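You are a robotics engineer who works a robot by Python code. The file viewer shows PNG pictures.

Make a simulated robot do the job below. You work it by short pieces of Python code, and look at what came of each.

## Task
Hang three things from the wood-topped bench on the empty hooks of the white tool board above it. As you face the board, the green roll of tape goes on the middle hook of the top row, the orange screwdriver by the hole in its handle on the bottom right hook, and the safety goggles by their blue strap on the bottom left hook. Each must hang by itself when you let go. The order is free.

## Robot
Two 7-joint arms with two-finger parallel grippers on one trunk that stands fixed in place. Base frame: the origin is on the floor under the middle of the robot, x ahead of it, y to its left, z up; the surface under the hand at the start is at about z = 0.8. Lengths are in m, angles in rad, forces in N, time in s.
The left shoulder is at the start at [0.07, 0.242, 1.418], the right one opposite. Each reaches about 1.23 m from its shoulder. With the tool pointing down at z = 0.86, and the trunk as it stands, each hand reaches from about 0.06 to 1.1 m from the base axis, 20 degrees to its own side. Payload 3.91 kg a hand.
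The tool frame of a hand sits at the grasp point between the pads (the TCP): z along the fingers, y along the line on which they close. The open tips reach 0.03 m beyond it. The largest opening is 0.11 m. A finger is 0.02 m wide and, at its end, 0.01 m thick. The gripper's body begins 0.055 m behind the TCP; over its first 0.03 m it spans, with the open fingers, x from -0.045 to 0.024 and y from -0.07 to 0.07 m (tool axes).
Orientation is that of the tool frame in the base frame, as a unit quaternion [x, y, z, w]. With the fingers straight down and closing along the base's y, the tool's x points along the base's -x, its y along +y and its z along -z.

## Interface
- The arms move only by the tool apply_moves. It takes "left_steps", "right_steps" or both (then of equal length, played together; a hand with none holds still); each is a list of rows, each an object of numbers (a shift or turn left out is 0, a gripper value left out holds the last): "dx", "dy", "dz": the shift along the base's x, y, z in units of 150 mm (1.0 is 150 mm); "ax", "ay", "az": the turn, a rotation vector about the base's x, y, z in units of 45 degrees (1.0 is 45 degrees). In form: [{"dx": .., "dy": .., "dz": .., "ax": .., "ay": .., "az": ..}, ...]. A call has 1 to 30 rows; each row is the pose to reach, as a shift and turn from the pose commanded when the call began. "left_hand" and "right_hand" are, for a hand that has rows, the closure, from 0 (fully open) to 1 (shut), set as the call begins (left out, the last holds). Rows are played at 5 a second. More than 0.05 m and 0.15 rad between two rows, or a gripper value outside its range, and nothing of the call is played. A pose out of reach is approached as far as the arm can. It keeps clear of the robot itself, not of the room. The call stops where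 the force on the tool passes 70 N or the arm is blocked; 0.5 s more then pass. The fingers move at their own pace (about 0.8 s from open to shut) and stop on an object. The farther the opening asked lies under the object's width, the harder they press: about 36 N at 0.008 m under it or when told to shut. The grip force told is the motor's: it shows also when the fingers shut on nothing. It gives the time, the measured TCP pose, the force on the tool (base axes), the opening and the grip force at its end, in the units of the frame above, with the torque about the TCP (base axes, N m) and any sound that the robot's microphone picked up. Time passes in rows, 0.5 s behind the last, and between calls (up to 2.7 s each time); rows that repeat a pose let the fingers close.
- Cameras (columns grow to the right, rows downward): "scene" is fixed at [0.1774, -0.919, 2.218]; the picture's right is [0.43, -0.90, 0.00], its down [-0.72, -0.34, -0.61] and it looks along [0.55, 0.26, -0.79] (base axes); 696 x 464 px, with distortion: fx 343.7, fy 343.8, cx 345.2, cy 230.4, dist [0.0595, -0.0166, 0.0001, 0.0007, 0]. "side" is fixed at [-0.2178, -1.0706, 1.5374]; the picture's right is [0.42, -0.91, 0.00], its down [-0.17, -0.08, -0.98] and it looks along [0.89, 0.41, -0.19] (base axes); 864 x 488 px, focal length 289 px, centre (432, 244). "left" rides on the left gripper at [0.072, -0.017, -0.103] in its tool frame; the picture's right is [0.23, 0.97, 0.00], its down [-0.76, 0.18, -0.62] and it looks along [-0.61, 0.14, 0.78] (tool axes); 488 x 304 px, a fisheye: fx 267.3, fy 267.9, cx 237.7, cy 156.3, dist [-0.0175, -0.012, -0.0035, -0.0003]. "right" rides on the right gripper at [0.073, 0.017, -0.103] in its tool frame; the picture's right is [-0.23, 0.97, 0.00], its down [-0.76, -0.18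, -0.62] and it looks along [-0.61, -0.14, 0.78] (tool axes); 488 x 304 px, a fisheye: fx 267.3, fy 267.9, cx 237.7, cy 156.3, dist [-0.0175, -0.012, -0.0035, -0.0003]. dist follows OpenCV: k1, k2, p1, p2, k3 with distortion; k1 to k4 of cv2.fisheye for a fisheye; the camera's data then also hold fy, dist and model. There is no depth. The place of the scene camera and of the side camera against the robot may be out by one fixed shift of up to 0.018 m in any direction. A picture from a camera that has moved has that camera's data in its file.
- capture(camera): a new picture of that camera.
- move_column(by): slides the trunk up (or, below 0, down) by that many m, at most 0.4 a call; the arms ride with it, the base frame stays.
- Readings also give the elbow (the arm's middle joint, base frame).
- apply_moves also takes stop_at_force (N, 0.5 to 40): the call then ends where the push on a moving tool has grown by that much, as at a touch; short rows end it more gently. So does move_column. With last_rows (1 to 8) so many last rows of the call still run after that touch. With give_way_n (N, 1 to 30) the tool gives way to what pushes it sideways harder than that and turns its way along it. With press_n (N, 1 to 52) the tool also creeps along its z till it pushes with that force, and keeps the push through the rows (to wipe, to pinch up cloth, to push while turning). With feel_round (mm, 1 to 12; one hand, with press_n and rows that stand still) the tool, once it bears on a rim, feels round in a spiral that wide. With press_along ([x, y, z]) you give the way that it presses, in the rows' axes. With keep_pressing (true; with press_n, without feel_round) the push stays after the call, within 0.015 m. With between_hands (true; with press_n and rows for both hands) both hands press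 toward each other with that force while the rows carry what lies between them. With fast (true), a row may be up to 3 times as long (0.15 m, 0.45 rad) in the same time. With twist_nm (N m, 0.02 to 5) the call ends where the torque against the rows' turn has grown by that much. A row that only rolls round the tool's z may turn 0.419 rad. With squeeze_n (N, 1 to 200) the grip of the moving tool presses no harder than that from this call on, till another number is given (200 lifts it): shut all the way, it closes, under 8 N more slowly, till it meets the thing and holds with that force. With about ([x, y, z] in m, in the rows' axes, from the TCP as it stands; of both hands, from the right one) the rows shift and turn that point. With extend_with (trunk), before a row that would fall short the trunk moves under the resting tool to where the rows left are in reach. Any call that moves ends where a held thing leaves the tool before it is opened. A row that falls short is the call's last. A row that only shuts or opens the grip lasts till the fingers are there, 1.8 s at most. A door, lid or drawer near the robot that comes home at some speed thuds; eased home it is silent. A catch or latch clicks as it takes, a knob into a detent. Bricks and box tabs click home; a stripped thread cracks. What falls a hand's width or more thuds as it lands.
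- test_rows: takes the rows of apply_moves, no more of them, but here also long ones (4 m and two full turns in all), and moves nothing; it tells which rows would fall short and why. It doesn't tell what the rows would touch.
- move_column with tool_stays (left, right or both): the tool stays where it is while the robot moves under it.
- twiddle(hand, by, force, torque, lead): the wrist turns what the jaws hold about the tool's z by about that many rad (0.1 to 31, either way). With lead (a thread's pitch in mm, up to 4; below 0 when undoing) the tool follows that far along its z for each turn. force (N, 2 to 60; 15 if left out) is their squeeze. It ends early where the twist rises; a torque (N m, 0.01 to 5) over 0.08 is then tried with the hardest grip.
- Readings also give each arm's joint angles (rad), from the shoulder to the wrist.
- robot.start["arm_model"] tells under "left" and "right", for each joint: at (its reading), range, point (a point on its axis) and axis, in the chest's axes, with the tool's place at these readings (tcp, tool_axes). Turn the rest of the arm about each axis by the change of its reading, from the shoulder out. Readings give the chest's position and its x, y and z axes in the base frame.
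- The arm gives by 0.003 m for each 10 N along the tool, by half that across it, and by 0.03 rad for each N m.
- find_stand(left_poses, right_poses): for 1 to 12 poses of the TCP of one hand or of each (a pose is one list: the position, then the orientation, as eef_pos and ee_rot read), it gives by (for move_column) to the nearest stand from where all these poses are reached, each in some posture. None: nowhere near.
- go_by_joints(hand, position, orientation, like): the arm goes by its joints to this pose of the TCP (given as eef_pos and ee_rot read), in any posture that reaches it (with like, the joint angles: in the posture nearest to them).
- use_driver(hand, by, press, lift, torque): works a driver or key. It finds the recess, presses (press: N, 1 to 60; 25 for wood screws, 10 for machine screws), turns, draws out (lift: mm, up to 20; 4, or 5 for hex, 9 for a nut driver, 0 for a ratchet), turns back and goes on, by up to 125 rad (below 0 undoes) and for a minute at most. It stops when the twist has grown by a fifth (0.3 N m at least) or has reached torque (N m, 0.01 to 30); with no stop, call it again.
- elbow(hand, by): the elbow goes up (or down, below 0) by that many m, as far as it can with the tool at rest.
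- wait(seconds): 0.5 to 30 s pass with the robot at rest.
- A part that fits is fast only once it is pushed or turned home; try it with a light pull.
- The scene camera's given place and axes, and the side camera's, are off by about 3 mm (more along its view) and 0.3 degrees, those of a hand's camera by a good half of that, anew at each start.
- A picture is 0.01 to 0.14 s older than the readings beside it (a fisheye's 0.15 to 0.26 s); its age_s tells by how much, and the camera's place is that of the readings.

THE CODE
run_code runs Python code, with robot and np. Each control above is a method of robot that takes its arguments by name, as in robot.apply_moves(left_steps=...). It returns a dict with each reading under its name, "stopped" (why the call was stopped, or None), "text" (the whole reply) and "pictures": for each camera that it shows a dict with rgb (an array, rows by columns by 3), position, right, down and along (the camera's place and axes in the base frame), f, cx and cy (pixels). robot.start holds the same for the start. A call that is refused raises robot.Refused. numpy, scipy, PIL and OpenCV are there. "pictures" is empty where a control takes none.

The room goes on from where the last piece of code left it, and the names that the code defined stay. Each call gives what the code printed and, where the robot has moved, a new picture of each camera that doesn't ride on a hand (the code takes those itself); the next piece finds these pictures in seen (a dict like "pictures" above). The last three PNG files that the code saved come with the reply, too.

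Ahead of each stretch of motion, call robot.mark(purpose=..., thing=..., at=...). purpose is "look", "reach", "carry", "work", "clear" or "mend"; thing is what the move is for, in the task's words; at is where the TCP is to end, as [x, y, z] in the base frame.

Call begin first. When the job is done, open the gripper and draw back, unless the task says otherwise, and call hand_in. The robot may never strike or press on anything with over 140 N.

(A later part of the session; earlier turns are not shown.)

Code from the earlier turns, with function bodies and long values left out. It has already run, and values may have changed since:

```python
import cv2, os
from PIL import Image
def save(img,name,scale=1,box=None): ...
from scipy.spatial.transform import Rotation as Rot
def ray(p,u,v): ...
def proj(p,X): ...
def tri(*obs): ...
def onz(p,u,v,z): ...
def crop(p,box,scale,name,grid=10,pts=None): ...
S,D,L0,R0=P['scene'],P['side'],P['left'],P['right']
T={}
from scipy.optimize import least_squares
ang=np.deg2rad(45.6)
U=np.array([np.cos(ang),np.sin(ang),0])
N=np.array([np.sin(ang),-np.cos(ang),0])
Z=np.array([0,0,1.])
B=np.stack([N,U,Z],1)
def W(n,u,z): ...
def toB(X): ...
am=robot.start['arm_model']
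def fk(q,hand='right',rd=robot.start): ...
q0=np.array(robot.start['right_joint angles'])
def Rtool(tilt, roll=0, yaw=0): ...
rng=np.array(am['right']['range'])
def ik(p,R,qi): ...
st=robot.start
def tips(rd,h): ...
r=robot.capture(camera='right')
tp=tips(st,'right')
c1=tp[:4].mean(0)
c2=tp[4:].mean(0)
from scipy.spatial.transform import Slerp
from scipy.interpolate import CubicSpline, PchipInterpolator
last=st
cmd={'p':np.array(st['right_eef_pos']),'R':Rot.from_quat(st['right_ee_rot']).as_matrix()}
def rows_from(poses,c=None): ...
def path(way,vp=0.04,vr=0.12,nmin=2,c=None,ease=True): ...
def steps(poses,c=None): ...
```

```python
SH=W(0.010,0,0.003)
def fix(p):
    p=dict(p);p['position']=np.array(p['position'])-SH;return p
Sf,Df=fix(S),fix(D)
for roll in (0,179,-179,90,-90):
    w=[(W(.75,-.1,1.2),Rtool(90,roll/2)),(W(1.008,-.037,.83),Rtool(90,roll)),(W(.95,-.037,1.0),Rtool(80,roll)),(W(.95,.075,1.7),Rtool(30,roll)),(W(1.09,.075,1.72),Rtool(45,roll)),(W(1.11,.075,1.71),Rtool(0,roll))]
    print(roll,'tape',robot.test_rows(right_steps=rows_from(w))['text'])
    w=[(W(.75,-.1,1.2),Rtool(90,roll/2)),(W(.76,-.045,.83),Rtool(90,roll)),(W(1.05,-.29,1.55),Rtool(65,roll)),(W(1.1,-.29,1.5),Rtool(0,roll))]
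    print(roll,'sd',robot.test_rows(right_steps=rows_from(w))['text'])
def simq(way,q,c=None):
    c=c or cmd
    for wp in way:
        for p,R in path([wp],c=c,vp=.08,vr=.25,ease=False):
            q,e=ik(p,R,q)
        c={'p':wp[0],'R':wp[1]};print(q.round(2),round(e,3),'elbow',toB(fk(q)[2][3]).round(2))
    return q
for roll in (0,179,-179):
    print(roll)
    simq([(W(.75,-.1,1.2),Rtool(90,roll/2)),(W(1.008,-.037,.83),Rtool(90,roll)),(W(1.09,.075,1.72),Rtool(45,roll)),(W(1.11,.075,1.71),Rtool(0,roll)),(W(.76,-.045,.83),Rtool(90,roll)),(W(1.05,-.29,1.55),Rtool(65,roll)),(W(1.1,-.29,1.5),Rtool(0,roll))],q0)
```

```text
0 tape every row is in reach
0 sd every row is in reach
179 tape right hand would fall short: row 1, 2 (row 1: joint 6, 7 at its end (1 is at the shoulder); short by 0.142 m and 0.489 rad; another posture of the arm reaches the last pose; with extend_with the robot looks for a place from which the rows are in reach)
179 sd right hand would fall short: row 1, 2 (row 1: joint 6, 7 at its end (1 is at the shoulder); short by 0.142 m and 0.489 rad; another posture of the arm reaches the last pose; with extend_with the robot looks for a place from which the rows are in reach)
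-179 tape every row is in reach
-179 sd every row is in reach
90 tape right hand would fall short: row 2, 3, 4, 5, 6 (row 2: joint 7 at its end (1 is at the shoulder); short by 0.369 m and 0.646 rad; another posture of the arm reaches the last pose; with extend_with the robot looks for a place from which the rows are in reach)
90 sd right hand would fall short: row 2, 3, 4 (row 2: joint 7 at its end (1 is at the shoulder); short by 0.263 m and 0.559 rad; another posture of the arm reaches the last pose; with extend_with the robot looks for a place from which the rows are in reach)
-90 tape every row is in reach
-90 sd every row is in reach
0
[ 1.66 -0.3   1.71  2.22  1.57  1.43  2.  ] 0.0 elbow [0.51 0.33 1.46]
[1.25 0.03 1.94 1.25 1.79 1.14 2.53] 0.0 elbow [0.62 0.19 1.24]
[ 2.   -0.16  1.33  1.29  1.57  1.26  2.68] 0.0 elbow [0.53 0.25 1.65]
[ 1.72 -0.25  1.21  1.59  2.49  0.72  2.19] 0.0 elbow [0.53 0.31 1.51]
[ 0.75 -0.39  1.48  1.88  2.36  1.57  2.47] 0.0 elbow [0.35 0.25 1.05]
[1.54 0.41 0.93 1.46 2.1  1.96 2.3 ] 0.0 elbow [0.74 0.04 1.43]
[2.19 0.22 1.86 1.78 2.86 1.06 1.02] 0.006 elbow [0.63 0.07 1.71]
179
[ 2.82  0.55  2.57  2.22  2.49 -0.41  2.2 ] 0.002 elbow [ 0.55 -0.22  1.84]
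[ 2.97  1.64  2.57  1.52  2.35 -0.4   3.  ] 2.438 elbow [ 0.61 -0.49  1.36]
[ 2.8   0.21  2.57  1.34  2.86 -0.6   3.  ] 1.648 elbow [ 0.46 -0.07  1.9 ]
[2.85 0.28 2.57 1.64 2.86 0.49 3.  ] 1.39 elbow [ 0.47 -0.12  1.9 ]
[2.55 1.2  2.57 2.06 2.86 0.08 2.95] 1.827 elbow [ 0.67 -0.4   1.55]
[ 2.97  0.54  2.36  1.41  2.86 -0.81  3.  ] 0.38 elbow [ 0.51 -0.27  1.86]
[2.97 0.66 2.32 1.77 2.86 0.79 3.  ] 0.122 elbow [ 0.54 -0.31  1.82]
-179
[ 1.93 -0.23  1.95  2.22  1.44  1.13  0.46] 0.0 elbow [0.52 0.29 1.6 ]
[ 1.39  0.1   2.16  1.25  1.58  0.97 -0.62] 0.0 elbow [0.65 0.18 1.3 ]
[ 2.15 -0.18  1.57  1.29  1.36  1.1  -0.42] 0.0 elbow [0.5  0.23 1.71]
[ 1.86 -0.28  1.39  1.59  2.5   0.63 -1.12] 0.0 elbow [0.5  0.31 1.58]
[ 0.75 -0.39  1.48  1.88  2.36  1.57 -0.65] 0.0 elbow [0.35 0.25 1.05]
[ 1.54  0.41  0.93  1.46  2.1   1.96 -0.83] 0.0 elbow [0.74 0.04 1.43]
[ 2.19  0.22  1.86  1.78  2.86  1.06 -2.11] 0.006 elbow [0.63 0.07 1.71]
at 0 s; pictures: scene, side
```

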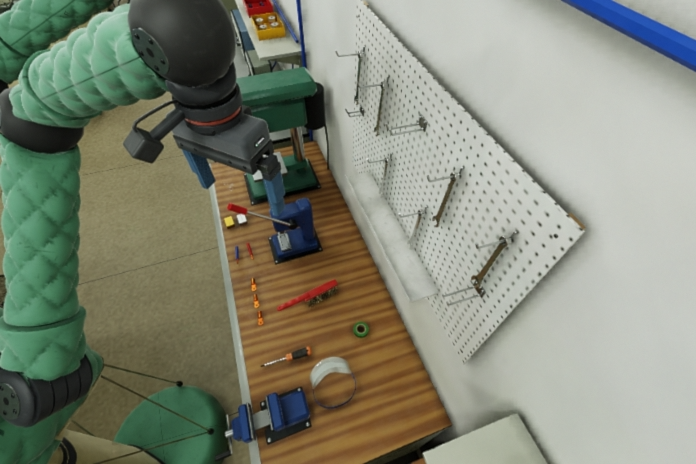

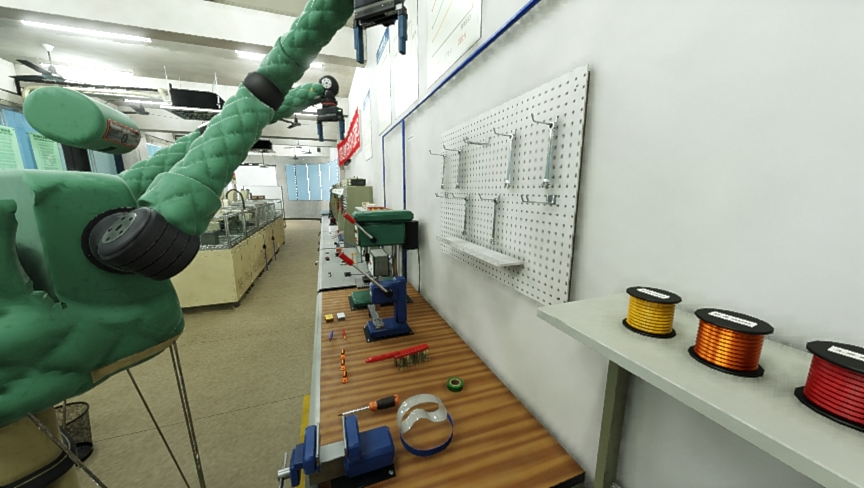

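```python
print('lever',[toB(tri((Sf,*a),(Df,*b))[0]) for a,b in [((229,207),(339,252)),((303,203),(400,278))]])
print('vise top',[toB(tri((Sf,*a),(Df,*b))[0]) for a,b in [((275,392),(355,414.5)),((301,391),(386,425.5))]])
LOG=[]
def show(r):
    p=np.array(r['right_eef_pos']);R=Rot.from_quat(r['right_ee_rot']).as_matrix()
    print('t',r['t'],'stopped',r['stopped'],'pos',toB(p),'err mm',(toB(p-cmd['p'])*1000).round(1),'rot err',toB(Rot.from_matrix(R@cmd['R'].T).as_rotvec()).round(4))
    print('  F',toB(r['right_ft_force']).round(1),'T',toB(r['right_torque']).round(2),'w',r['right_width'],'g',r['right_grasp_force'],'q',r['right_joint angles'],'elbow',toB(r['right_elbow']).round(2),'chest',r['chest position'])
    for ln in r['text'].split('\n'):
        if not ln.startswith(('left_','right_','t:','chest','trunk')): print('  >',ln)
def play(poses,**kw):
    global last
    n,a,b=steps(poses);assert n<=30 and a<=.05 and b<=.15,(n,a,b)
    r=robot.apply_moves(right_steps=rows_from(poses),**kw)
    cmd['p'],cmd['R']=poses[-1]
    show(r);last=r;LOG.append(r)
    if r['stopped']:
        cmd['p']=np.array(r['right_eef_pos']);cmd['R']=Rot.from_quat(r['right_ee_rot']).as_matrix()
    return r
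V={}
def snap(name,cam='right',scale=2):
    p=robot.capture(camera=cam)['pictures'][cam]
    if cam in('scene','side'): p=fix(p)
    p['tcp']=np.array(last['right_eef_pos']);p['R']=Rot.from_quat(last['right_ee_rot']).as_matrix();p['cp']=cmd['p'].copy();p['cR']=cmd['R'].copy()
    V[name]=p
    if cam=='right': print(name,'cam in tool',(p['position']-p['tcp'])@p['R'],p['along']@p['R'],p['right']@p['R'])
    if scale: crop(p,(0,0,p['rgb'].shape[1],p['rgb'].shape[0]),scale,name+'.png',40)
    return p
robot.mark(purpose='reach',thing='green roll of tape',at=W(1.005,-.033,.828).tolist())
ps=path([(W(.93,-.036,1.04),Rtool(72,-180))])
print(steps(ps),robot.test_rows(right_steps=rows_from(ps))['text'])
r=play(ps)
print(r['pictures'].keys())
snap('t1')
```

```text
lever [array([0.6449, 0.4103, 1.2561]), array([0.9386, 0.4966, 1.0775])]
vise top [array([ 0.6314, -0.1718,  0.9065]), array([ 0.7153, -0.1879,  0.8569])]
(24, np.float64(0.03922218595090462), 0.10766301978545641) every row is in reach
t 6.0 stopped None pos [ 0.9286 -0.036   1.0421] err mm [-1.4  0.   2.1] rot err [ 0.0032 -0.0013 -0.0014]
  F [ 0.1 -0.8 -1.2] T [-0.01  0.01  0.02] w 0.11 g 0.0 q [1.854, -0.051, 2.238, 1.89, 1.864, 0.724, -1.206] elbow [0.59 0.24 1.55] chest [0.0152, -0.0028, 1.4176]
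  > right joints allow a turn about the tool's z of: [4.363, -2.793]
dict_keys([])
t1 cam in tool [ 0.0725  0.0171 -0.1028] [-0.608  -0.1425  0.7809] [-0.2286  0.9735 -0.0002]
at 6 s; pictures: scene, side, t1.png
```

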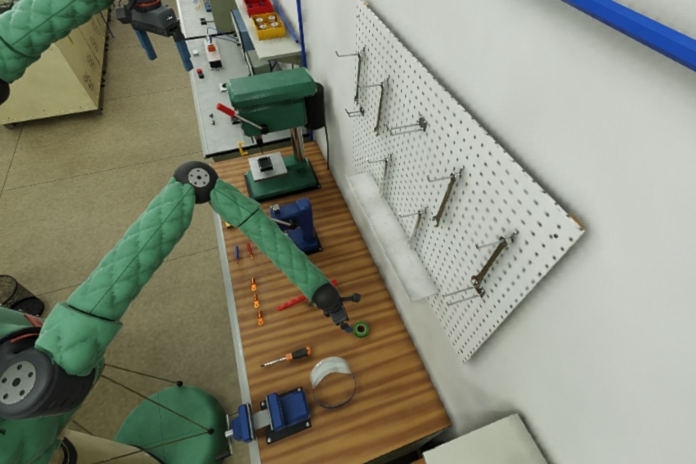

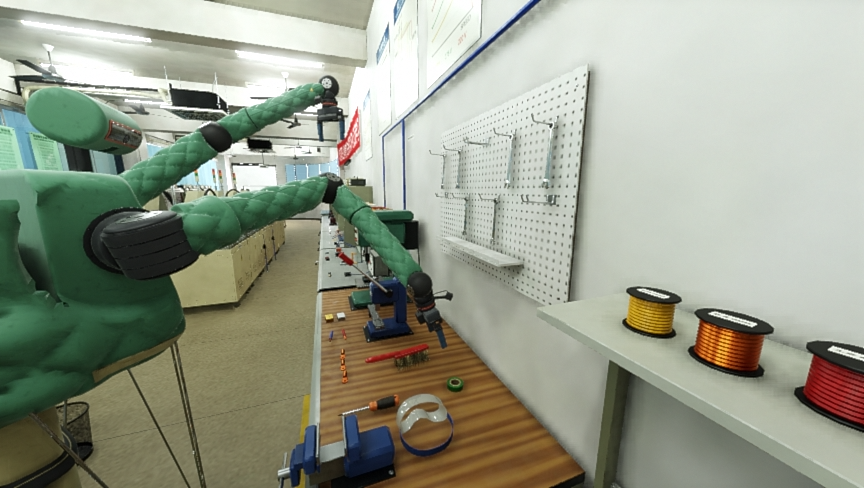

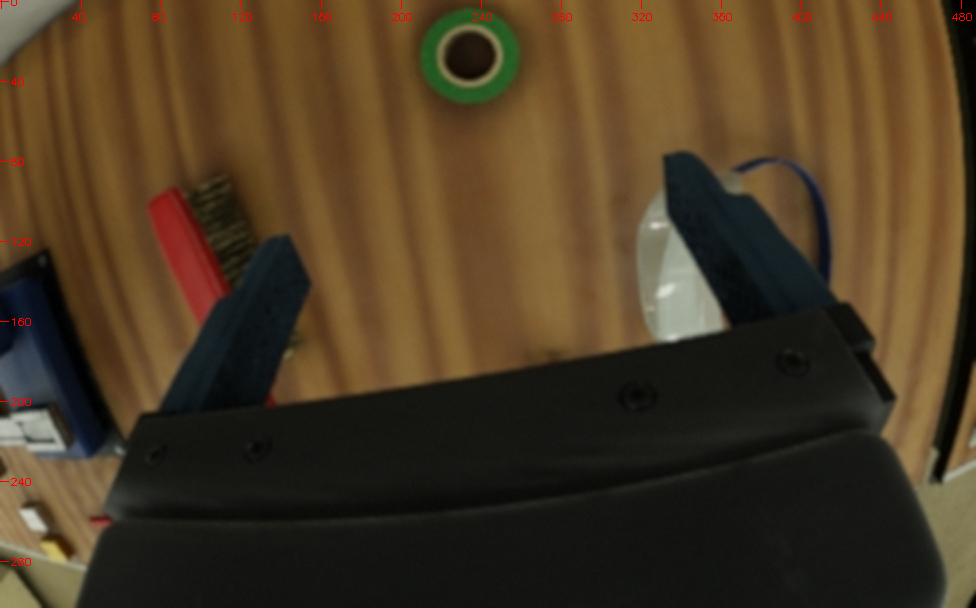

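```python
def ortho(p,origin,ex,ey,half,res,name=None,pts=None,grid=0.01):
    # picture of the plane through origin; right = ex, up = ey
    hx,hy=half if isinstance(half,tuple) else (half,half)
    xs=np.arange(-hx,hx,res);ys=np.arange(hy,-hy,-res)
    G=origin+xs[None,:,None]*ex+ys[:,None,None]*ey
    uv=proj(p,G.reshape(-1,3)).reshape(len(ys),len(xs),2).astype(np.float32)
    im=cv2.remap(p['rgb'],uv[...,0],uv[...,1],cv2.INTER_CUBIC)
    o=im.copy()
    for k in range(-int(hx/grid),int(hx/grid)+1):
        X=int(round((k*grid+hx)/res));cv2.line(o,(X,0),(X,8),(255,0,0),1);cv2.putText(o,str(int(round(k*grid*1000))),(X-8,20),0,0.35,(255,0,0),1)
    for k in range(-int(hy/grid),int(hy/grid)+1):
        Y=int(round((hy-k*grid)/res));cv2.line(o,(0,Y),(8,Y),(255,0,0),1);cv2.putText(o,str(int(round(k*grid*1000))),(10,Y+4),0,0.35,(255,0,0),1)
    cv2.circle(o,(int(round(hx/res)),int(round(hy/res))),1,(255,0,255),-1)
    if name: Image.fromarray(o).save(name)
    return im,xs,ys,o
def fitc(x,y):
    A=np.c_[2*x,2*y,np.ones(len(x))];s=np.linalg.lstsq(A,x*x+y*y,rcond=None)[0];return s[0],s[1],np.sqrt(s[2]+s[0]**2+s[1]**2)
X,e=tri((V['t1'],234.3,27.3),(Sf,360.5,328.3),(Df,454.7,381.5));print(toB(X),e)
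c=onz(V['t1'],234.3,27.3,0.818);print(toB(c))
im,xs,ys,_=ortho(V['t1'],c,-U,N,0.04,0.0001,'a.png',grid=.005)
```

```text
[ 1.011  -0.0325  0.8178] [0.001, 0.0009, 0.0014]
[ 1.0115 -0.0333  0.818 ]
at 6 s; pictures: a.png
```

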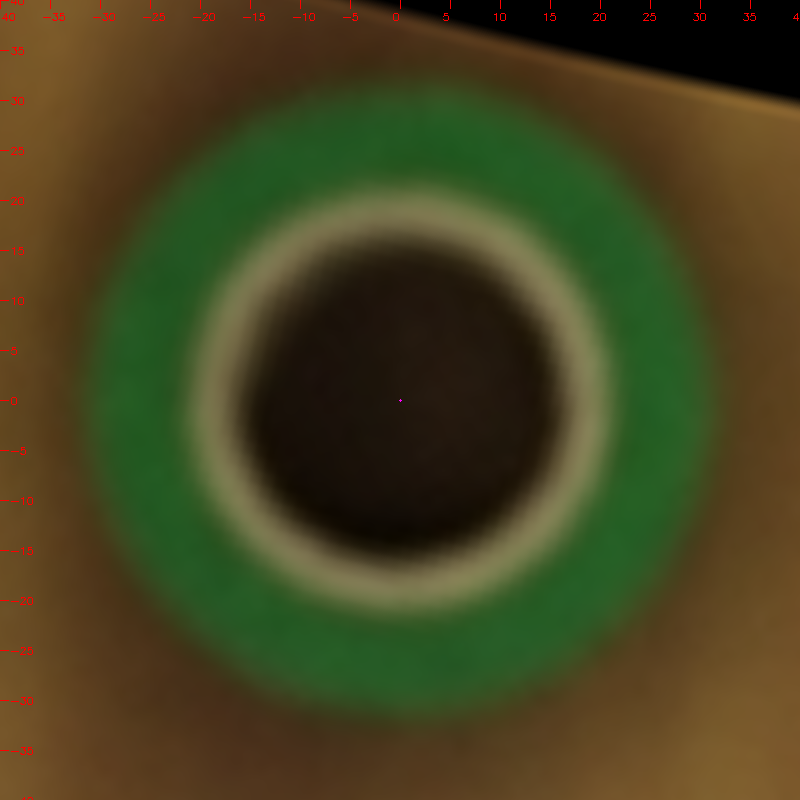

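```python
ps=path([(W(.992,-.0333,.875),Rtool(70,-180))],vp=.035)
r=play(ps,right_hand=0.2)
snap('t2')
def tapefit(p,z,c0):
    c=c0.copy();c[2]=z
    im,xs,ys,_=ortho(p,c,N,U,0.04,0.0002)
    f=im.astype(float);g=(f[...,1]-f[...,0])
    out=[]
    for lo,hi,sg in((.017,.026,1),(.026,.037,-1)):
        px=[];py=[]
        for a in np.linspace(0,2*np.pi,48,endpoint=False):
            rr=np.arange(lo,hi,.0001)
            v=cv2.remap(g.astype(np.float32),((rr*np.cos(a)+.04)/.0002).astype(np.float32)[None],((.04-rr*np.sin(a))/.0002).astype(np.float32)[None],cv2.INTER_LINEAR)[0]
            d=np.convolve(np.gradient(v)*sg,np.ones(15),'same');k=rr[np.argmax(d)];px.append(k*np.cos(a));py.append(k*np.sin(a))
        x,y,r_=fitc(np.array(px),np.array(py));out.append([toB(c)[0]+x,toB(c)[1]+y,r_])
    return np.array(out)
for z in(.814,.818,.822): print(z,tapefit(V['t1'],z,c).ravel(),tapefit(V['t2'],z,c).ravel())
```

```text
t 8.2 stopped None pos [ 0.99   -0.0341  0.8774] err mm [-2.  -0.8  2.4] rot err [ 0.0015  0.0066 -0.0032]
  F [ 0.3 -0.   0.1] T [-0.04 -0.03 -0.03] w 0.0881 g 0.0 q [1.52, 0.003, 2.224, 1.58, 2.046, 0.728, -1.122] elbow [0.62 0.23 1.37] chest [0.0154, -0.0032, 1.4184]
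  > right joints allow a turn about the tool's z of: [4.363, -2.793]
t2 cam in tool [ 0.0729  0.0177 -0.1046] [-0.6074 -0.1413  0.7818] [-0.2276  0.9738 -0.0007]
0.814 [ 1.0121 -0.0331  0.0215  1.0121 -0.0331  0.0314] [ 1.0107 -0.0321  0.0214  1.0109 -0.0322  0.0319]
0.818 [ 1.0114 -0.0332  0.0212  1.0115 -0.0332  0.0311] [ 1.011  -0.0325  0.0209  1.0112 -0.0326  0.0312]
0.822 [ 1.0109 -0.0336  0.0209  1.011  -0.0336  0.0307] [ 1.0113 -0.0329  0.0204  1.0114 -0.033   0.0305]
at 8 s; pictures: scene, side, t2.png
```

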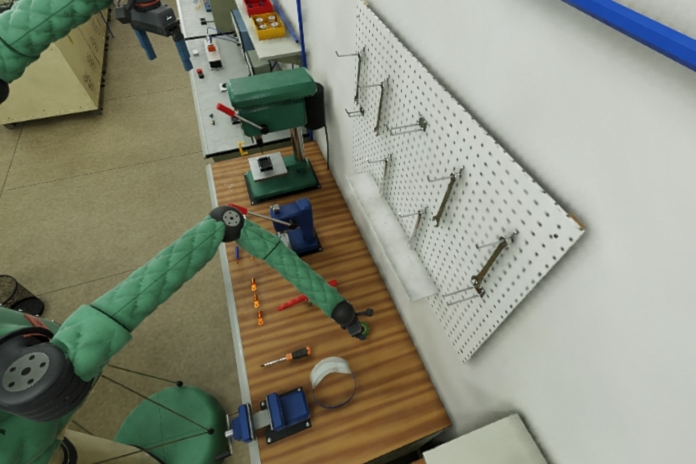

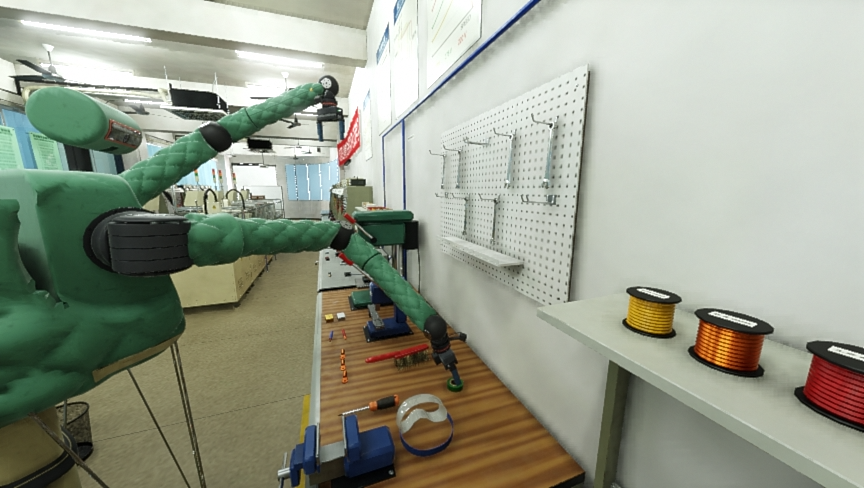

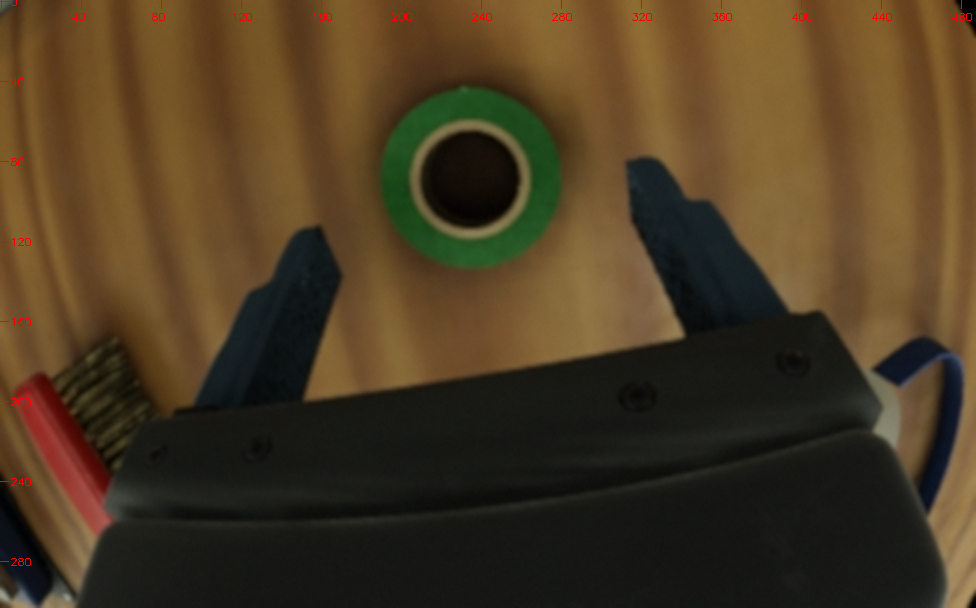

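```python
CAM=np.array([0.0727,0.0172,-0.1032])
cmd['p']=cmd['p']+W(-.0018,-.0003,.0027)
ps=path([(W(1.0023,-.033,.8355),Rtool(70,-180))],vp=.015)
r=play(ps)
r=play([(cmd['p'],cmd['R'])],right_hand=1.0,squeeze_n=25)
snap('t3')
print(tapefit(V['t3'],.818,c))
```

```text
t 9.7 stopped None pos [ 1.0039 -0.0318  0.8343] err mm [ 1.6  1.2 -1.2] rot err [ 0.0046 -0.001  -0.0034]
  F [ 0.2  0.5 -0.7] T [ 0.01 -0.04 -0.02] w 0.0881 g 0.1 q [1.421, 0.003, 2.189, 1.485, 2.089, 0.74, -1.061] elbow [0.62 0.22 1.32] chest [0.0157, -0.0033, 1.4182]
  > right joints allow a turn about the tool's z of: [4.189, -2.793]
t 11.0 stopped None pos [ 1.0037 -0.0322  0.8339] err mm [ 1.4  0.8 -1.6] rot err [ 0.0049  0.0033 -0.0033]
  F [-0.3  0.4  0.5] T [ 0.01 -0.01 -0.02] w 0.0603 g 23.0 q [1.421, 0.005, 2.189, 1.485, 2.084, 0.742, -1.059] elbow [0.62 0.23 1.32] chest [0.0156, -0.0033, 1.4182]
  > right joints allow a turn about the tool's z of: [4.189, -2.793]
t3 cam in tool [ 0.0719  0.0178 -0.1043] [-0.6064 -0.1406  0.7825] [-0.2277  0.9737 -0.0014]
[[ 1.0117 -0.0331  0.0205]
 [ 1.0119 -0.0332  0.0305]]
at 11 s; pictures: scene, side, t3.png
```

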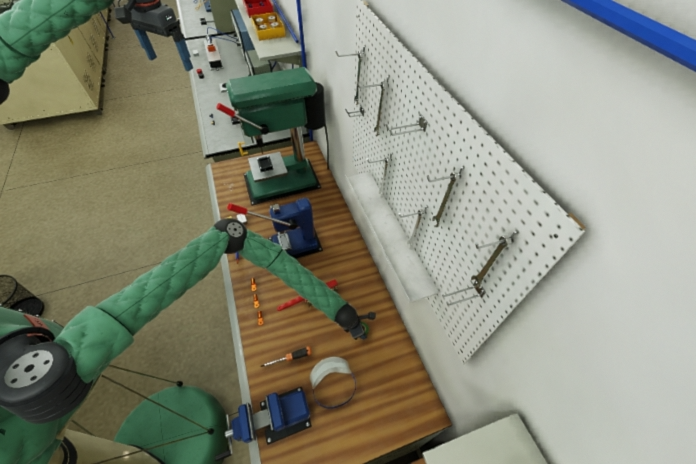

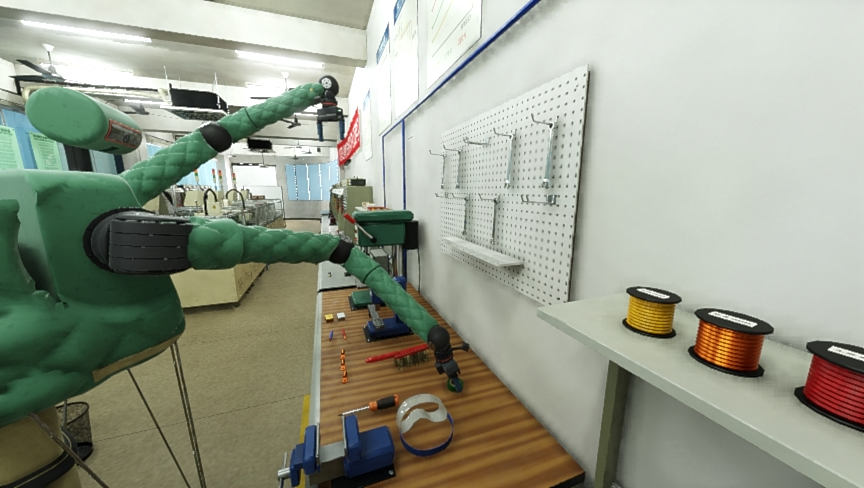

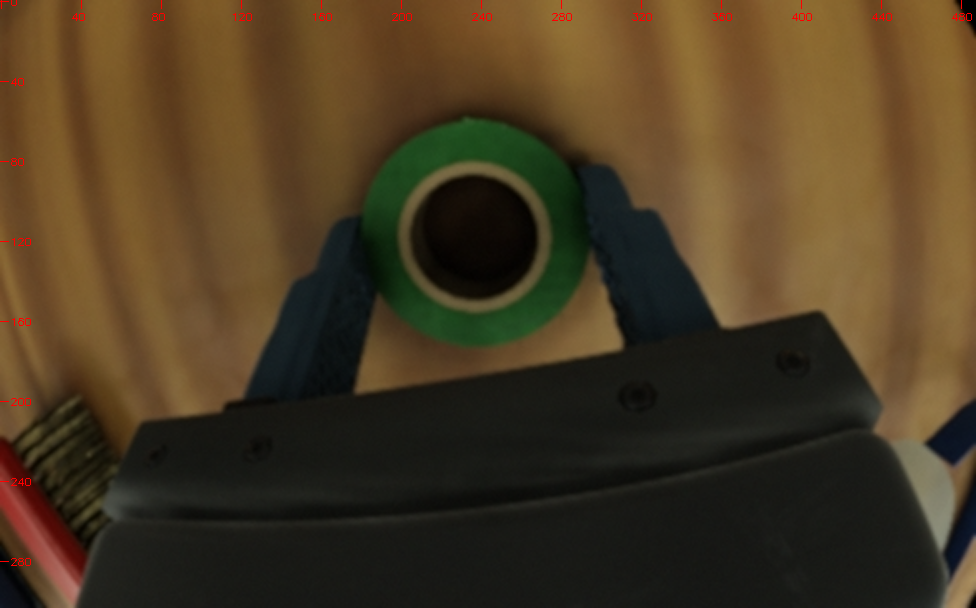

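```python
def tcp_of(p): return p['position']-p['cR']@CAM
tapeT=(W(1.0118,-.0331,.8085)-tcp_of(V['t3']))@cmd['R'];print(tapeT)
robot.mark(purpose='carry',thing='green roll of tape',at=W(1.11,.0815,1.685).tolist())
R1=Rtool(15,-180)
ps=path([(W(.99,-.028,.92),Rtool(68,-180)),(W(.94,.03,1.35),Rtool(40,-180)),(W(1.0,.0815,1.72)-R1@tapeT,R1)])
print(steps(ps),robot.test_rows(right_steps=rows_from(ps))['text'])
r=play(ps)
snap('t4')
```

```text
[-0.0006 -0.0004  0.0274]
(25, np.float64(0.03957111876881829), 0.04475294005657908) every row is in reach
t 15.4 stopped stopped in row 7 (right hand): the held thing left the tool; the commanded pose is now the measured one pos [ 0.9694 -0.0145  1.0602] err mm [  -4.3  -95.5 -667.5] rot err [0.0039 0.7665 0.003 ]
  F [-1.3  0.  -0.5] T [ 0.01  0.01 -0.01] w 0.0324 g 0.1 q [0.78, -0.188, 1.086, 1.876, 2.578, 1.517, -0.494] elbow [0.45 0.2  1.05] chest [0.0152, -0.0023, 1.4186]
  > right joints allow a turn about the tool's z of: [5.061, -2.793]
  > heard: thud
  > stopped in row 7 (right hand): the held thing left the tool; the commanded pose is now the measured one
t4 cam in tool [ 0.0728  0.0164 -0.1048] [-0.6077 -0.1419  0.7814] [-0.2294  0.9733 -0.0017]
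at 16 s; pictures: scene, side, t4.png
```

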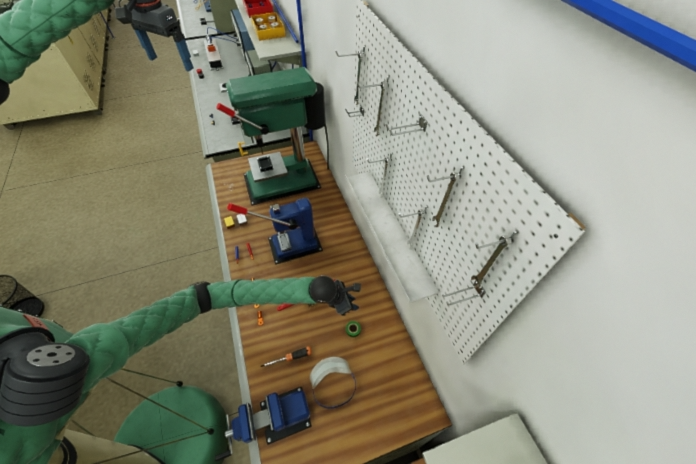

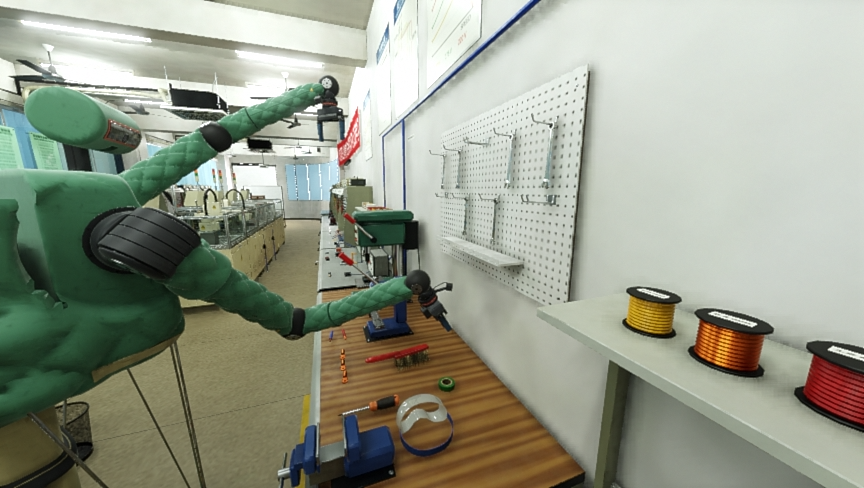

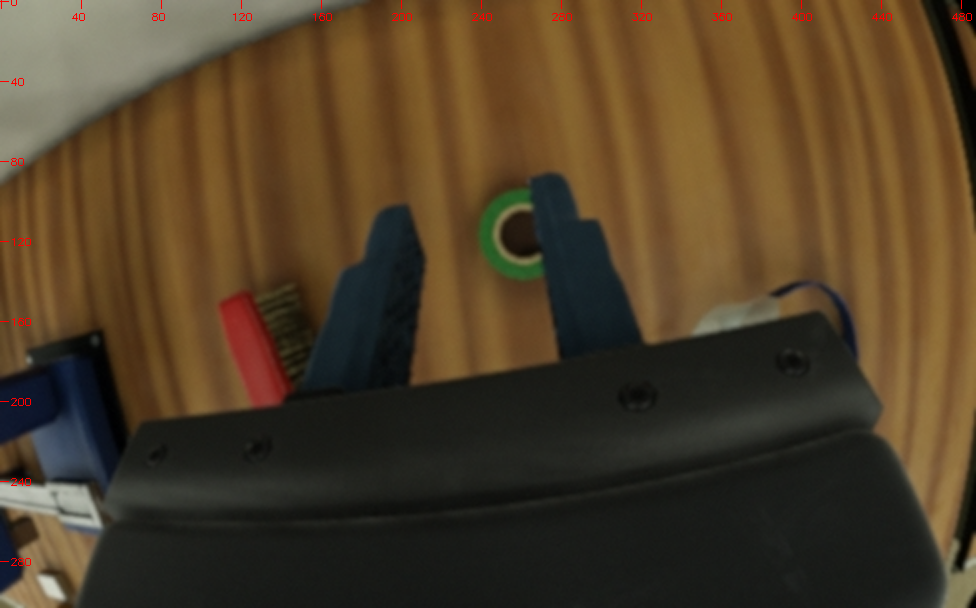

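```python
p=dict(R0);p['position']=CAM
Rr=V['t1']['cR']
for k in('right','down','along'): p[k]=V['t1'][k]@V['t1']['R']
camT=p
p=dict(p);p['rgb']=np.clip((R0['rgb']/255.)**.6*255,0,255).astype(np.uint8)
a=ortho(p,np.array([0,-.055,0.0]),np.array([1.,0,0]),np.array([0,0,1.]),(0.025,.045),0.0001,grid=.005)[3]
b=ortho(p,np.array([0,.055,0.0]),np.array([1.,0,0]),np.array([0,0,1.]),(0.025,.045),0.0001,grid=.005)[3]
Image.fromarray(np.hstack([a,b])).save('a.png')
# bench height from the wood grain, t1 against t3/t2/t4
def ncc(a,b):
    a=a.astype(float).mean(2);b=b.astype(float).mean(2)
    a=cv2.GaussianBlur(a,(0,0),2)-cv2.GaussianBlur(a,(0,0),14);b=cv2.GaussianBlur(b,(0,0),2)-cv2.GaussianBlur(b,(0,0),14)
    return (a*b).sum()/np.sqrt((a*a).sum()*(b*b).sum())
for z in np.arange(.788,.808,.002):
    print(round(z,3),[round(ncc(ortho(V[i],W(1.02,u,z),U,N,(.035,.015),.0005)[0],ortho(V[j],W(1.02,u,z),U,N,(.035,.015),.0005)[0]),3) for u in(.07,-.14) for i,j in(('t4','t3'),('t4','t2'))])
snap('d4','side',0);crop(V['d4'],(400,290,480,400),9,'b.png',10,proj(V['d4'],tips(last,'right')))
c=onz(V['t4'],261.5,116.5,.818);print(toB(c))
```

```text
0.788 [np.float64(0.211), np.float64(0.206), np.float64(0.849), np.float64(0.939)]
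0.79 [np.float64(0.253), np.float64(0.22), np.float64(0.88), np.float64(0.949)]
0.792 [np.float64(0.311), np.float64(0.24), np.float64(0.904), np.float64(0.957)]
0.794 [np.float64(0.377), np.float64(0.267), np.float64(0.923), np.float64(0.964)]
0.796 [np.float64(0.431), np.float64(0.295), np.float64(0.936), np.float64(0.968)]
0.798 [np.float64(0.457), np.float64(0.322), np.float64(0.941), np.float64(0.97)]
0.8 [np.float64(0.451), np.float64(0.342), np.float64(0.94), np.float64(0.971)]
0.802 [np.float64(0.419), np.float64(0.355), np.float64(0.932), np.float64(0.969)]
0.804 [np.float64(0.366), np.float64(0.36), np.float64(0.917), np.float64(0.966)]
0.806 [np.float64(0.298), np.float64(0.359), np.float64(0.898), np.float64(0.96)]
0.808 [np.float64(0.207), np.float64(0.355), np.float64(0.877), np.float64(0.952)]
[ 0.9818 -0.0198  0.818 ]
at 16 s; pictures: a.png, b.png
```

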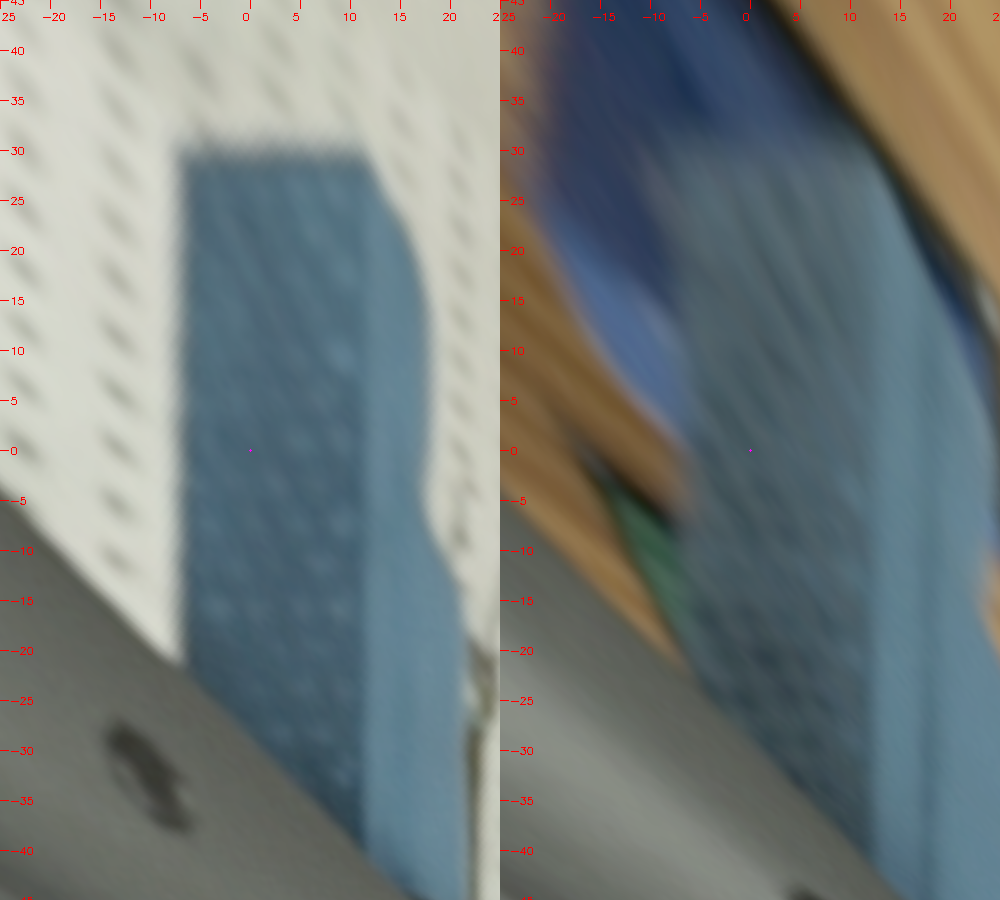

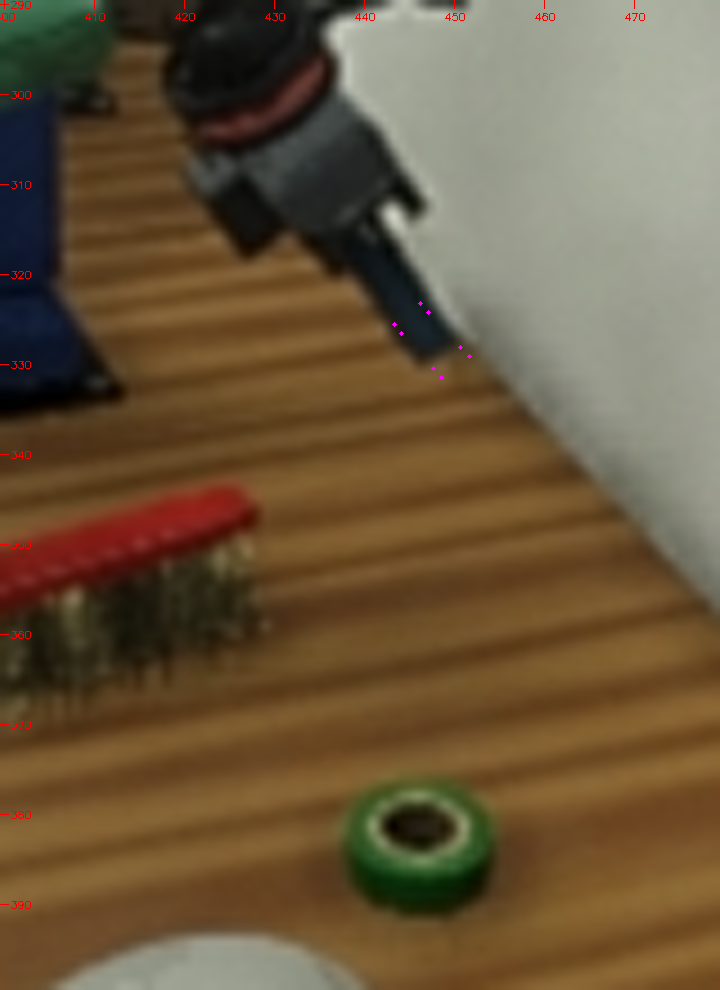

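```python
CAMF=np.array([0.0702,0.0172,-0.1032])  # camera against the pads
robot.mark(purpose='mend',thing='green roll of tape',at=W(.98,-.02,.831).tolist())
ps=path([(W(.980,-.02,.872),Rtool(90,-180))],vp=.03,vr=.1)
print(steps(ps),robot.test_rows(right_steps=rows_from(ps))['text'])
r=play(ps,right_hand=0.2)
snap('t5')
print(tapefit(V['t5'],.818,c), toB(tcp_of(V['t5'])))
```

```text
(9, np.float64(0.026710852217417567), 0.0768496229481919) every row is in reach
t 18.7 stopped None pos [ 0.9798 -0.0197  0.8727] err mm [-0.2  0.3  0.7] rot err [0.0029 0.0034 0.0017]
  F [ 0.1 -0.2 -0.2] T [ 0.01  0.01 -0.02] w 0.0878 g 0.1 q [0.771, -0.054, 1.199, 1.435, 2.417, 1.684, -0.393] elbow [0.5  0.14 1.04] chest [0.0152, -0.0025, 1.4182]
  > right joints allow a turn about the tool's z of: [3.665, -2.793]
t5 cam in tool [ 0.0721  0.017  -0.1045] [-0.6038 -0.1404  0.7847] [-0.2293  0.9734 -0.0022]
[[ 0.9814 -0.02    0.0206]
 [ 0.9815 -0.0201  0.0309]] [ 0.9795 -0.0198  0.8737]
at 19 s; pictures: scene, side, t5.png
```

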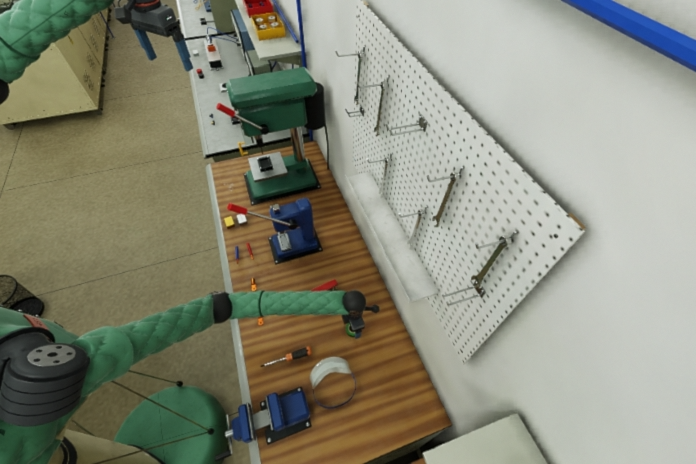

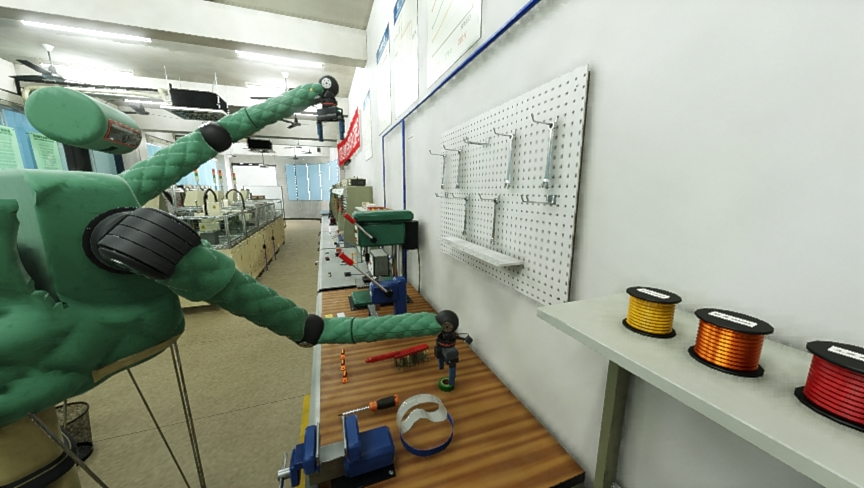

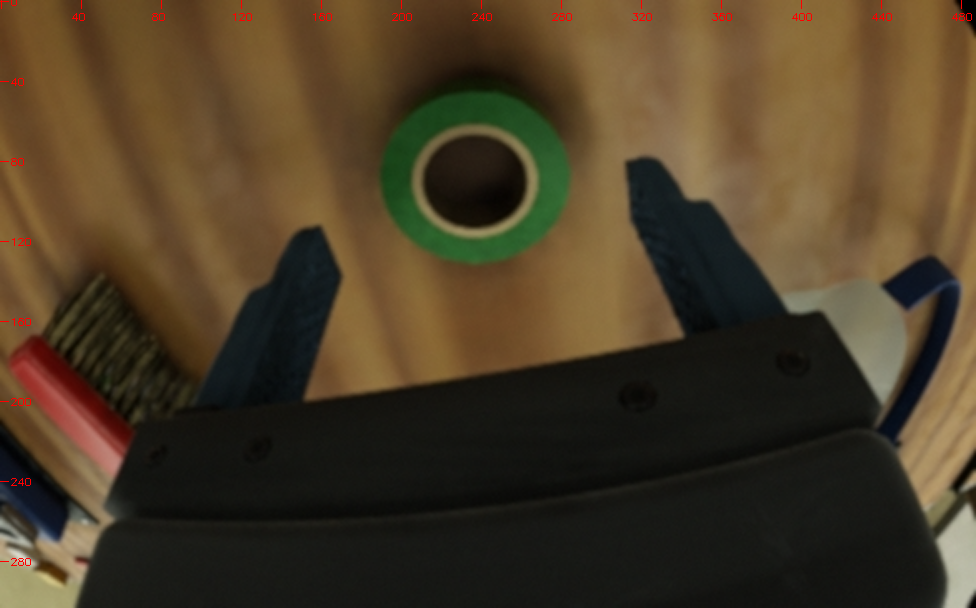

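```python
ps=path([(W(.9795,-.0202,.8300),Rtool(90,-180))],vp=.008)
r=play(ps,stop_at_force=4)
r=play([(cmd['p'],cmd['R'])],right_hand=1.0,squeeze_n=200)
snap('t6',scale=0)
f0=tapefit(V['t6'],.818,c);print(f0, toB(tcp_of(V['t6'])))
robot.mark(purpose='carry',thing='green roll of tape',at=W(1.11,.0815,1.69).tolist())
ps=path([(W(.975,-.017,.885),Rtool(90,-180))],vp=.02)
r=play(ps)
snap('t7',scale=0)
Image.fromarray(np.hstack([cv2.resize(V[k]['rgb'][40:220,150:330],None,fx=3,fy=3,interpolation=cv2.INTER_CUBIC) for k in('t6','t7')])).save('a.png')
```

```text
t 21.7 stopped None pos [ 0.9787 -0.0182  0.8315] err mm [-0.8  2.   1.5] rot err [ 0.0019  0.0008 -0.0002]
  F [ 0.5 -0.5  0.7] T [ 0.01 -0.   -0.01] w 0.0878 g 0.1 q [0.752, -0.051, 1.223, 1.379, 2.435, 1.62, -0.375] elbow [0.49 0.14 1.03] chest [0.0152, -0.0027, 1.4182]
  > right joints allow a turn about the tool's z of: [3.665, -2.793]
t 22.7 stopped None pos [ 0.9784 -0.0185  0.8312] err mm [-1.1  1.7  1.2] rot err [ 0.0011  0.0026 -0.0002]
  F [-0.1  0.4  0.4] T [ 0.04  0.02 -0.01] w 0.0605 g 35.9 q [0.752, -0.051, 1.223, 1.377, 2.435, 1.62, -0.375] elbow [0.49 0.14 1.03] chest [0.0151, -0.0025, 1.4182]
  > right joints allow a turn about the tool's z of: [3.665, -2.793]
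t6 cam in tool [ 0.0729  0.0178 -0.1046] [-0.6049 -0.1419  0.7836] [-0.2284  0.9737  0.    ]
[[ 0.9816 -0.0192  0.0205]
 [ 0.9823 -0.0196  0.0309]] [ 0.9789 -0.0192  0.8324]
t 24.0 stopped None pos [ 0.9751 -0.0157  0.8851] err mm [0.1 1.3 0.1] rot err [ 0.      0.     -0.0002]
  F [-0.2  0.2  0.1] T [-0.03  0.    0.01] w 0.0605 g 35.8 q [0.777, -0.066, 1.19, 1.466, 2.41, 1.707, -0.4] elbow [0.5  0.15 1.04] chest [0.0153, -0.0025, 1.4184]
  > right joints allow a turn about the tool's z of: [3.665, -2.793]
t7 cam in tool [ 0.0722  0.0182 -0.1042] [-0.606  -0.1437  0.7824] [-0.2287  0.9735  0.0017]
at 24 s; pictures: scene, side, a.png
```

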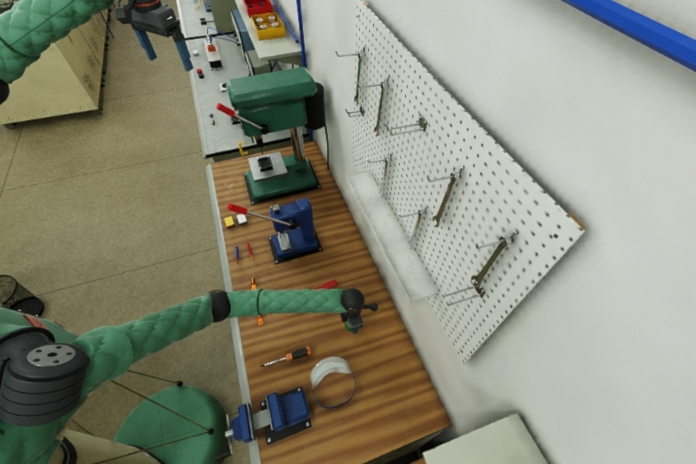

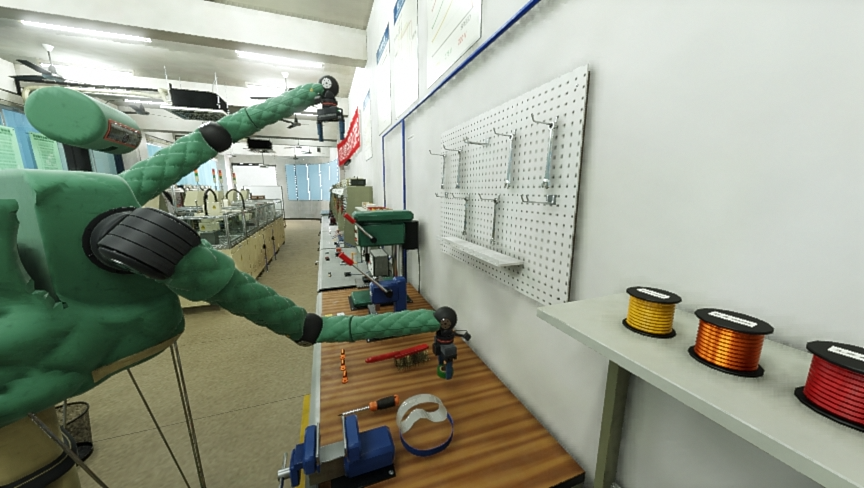

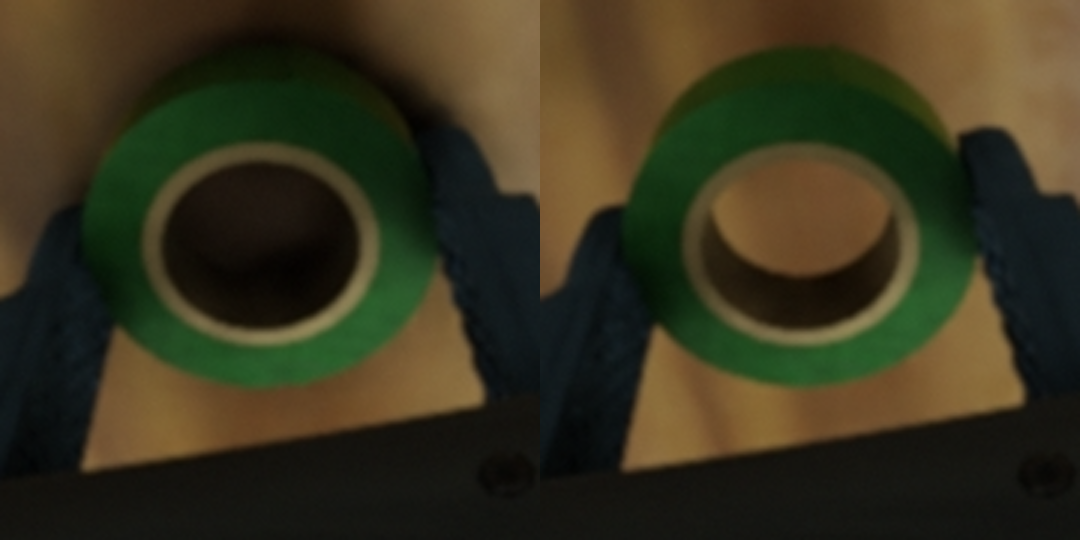

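```python
tapeT=(W(.9817,-.0193,.809)-tcp_of(V['t6']))@V['t6']['cR'];print(tapeT)
R1=Rtool(25,-180)
ps=path([(W(.93,.03,1.33),Rtool(55,-180)),(W(1.0,.0815,1.735)-R1@tapeT,R1)],vp=.034)
print(steps(ps),robot.test_rows(right_steps=rows_from(ps))['text'])
r=play(ps)
snap('t8')
```

```text
[0.0028 0.0001 0.0234]
(28, np.float64(0.0337263691511949), 0.045244344176514094) every row is in reach
t 30.7 stopped None pos [0.9778 0.0811 1.7428] err mm [ 0.1 -0.5  0.4] rot err [ 0.0022 -0.0029  0.0021]
  F [ 0.3  0.3 -0.7] T [-0.02  0.02  0.01] w 0.0605 g 35.5 q [1.484, -0.03, 0.539, 1.737, 2.302, 1.651, -0.424] elbow [0.61 0.26 1.41] chest [0.0155, -0.0031, 1.4171]
  > right joints allow a turn about the tool's z of: [3.665, -2.967]
t8 cam in tool [ 0.0739  0.017  -0.1043] [-0.6072 -0.1422  0.7817] [-0.2283  0.9737 -0.0002]
at 31 s; pictures: scene, side, t8.png
```

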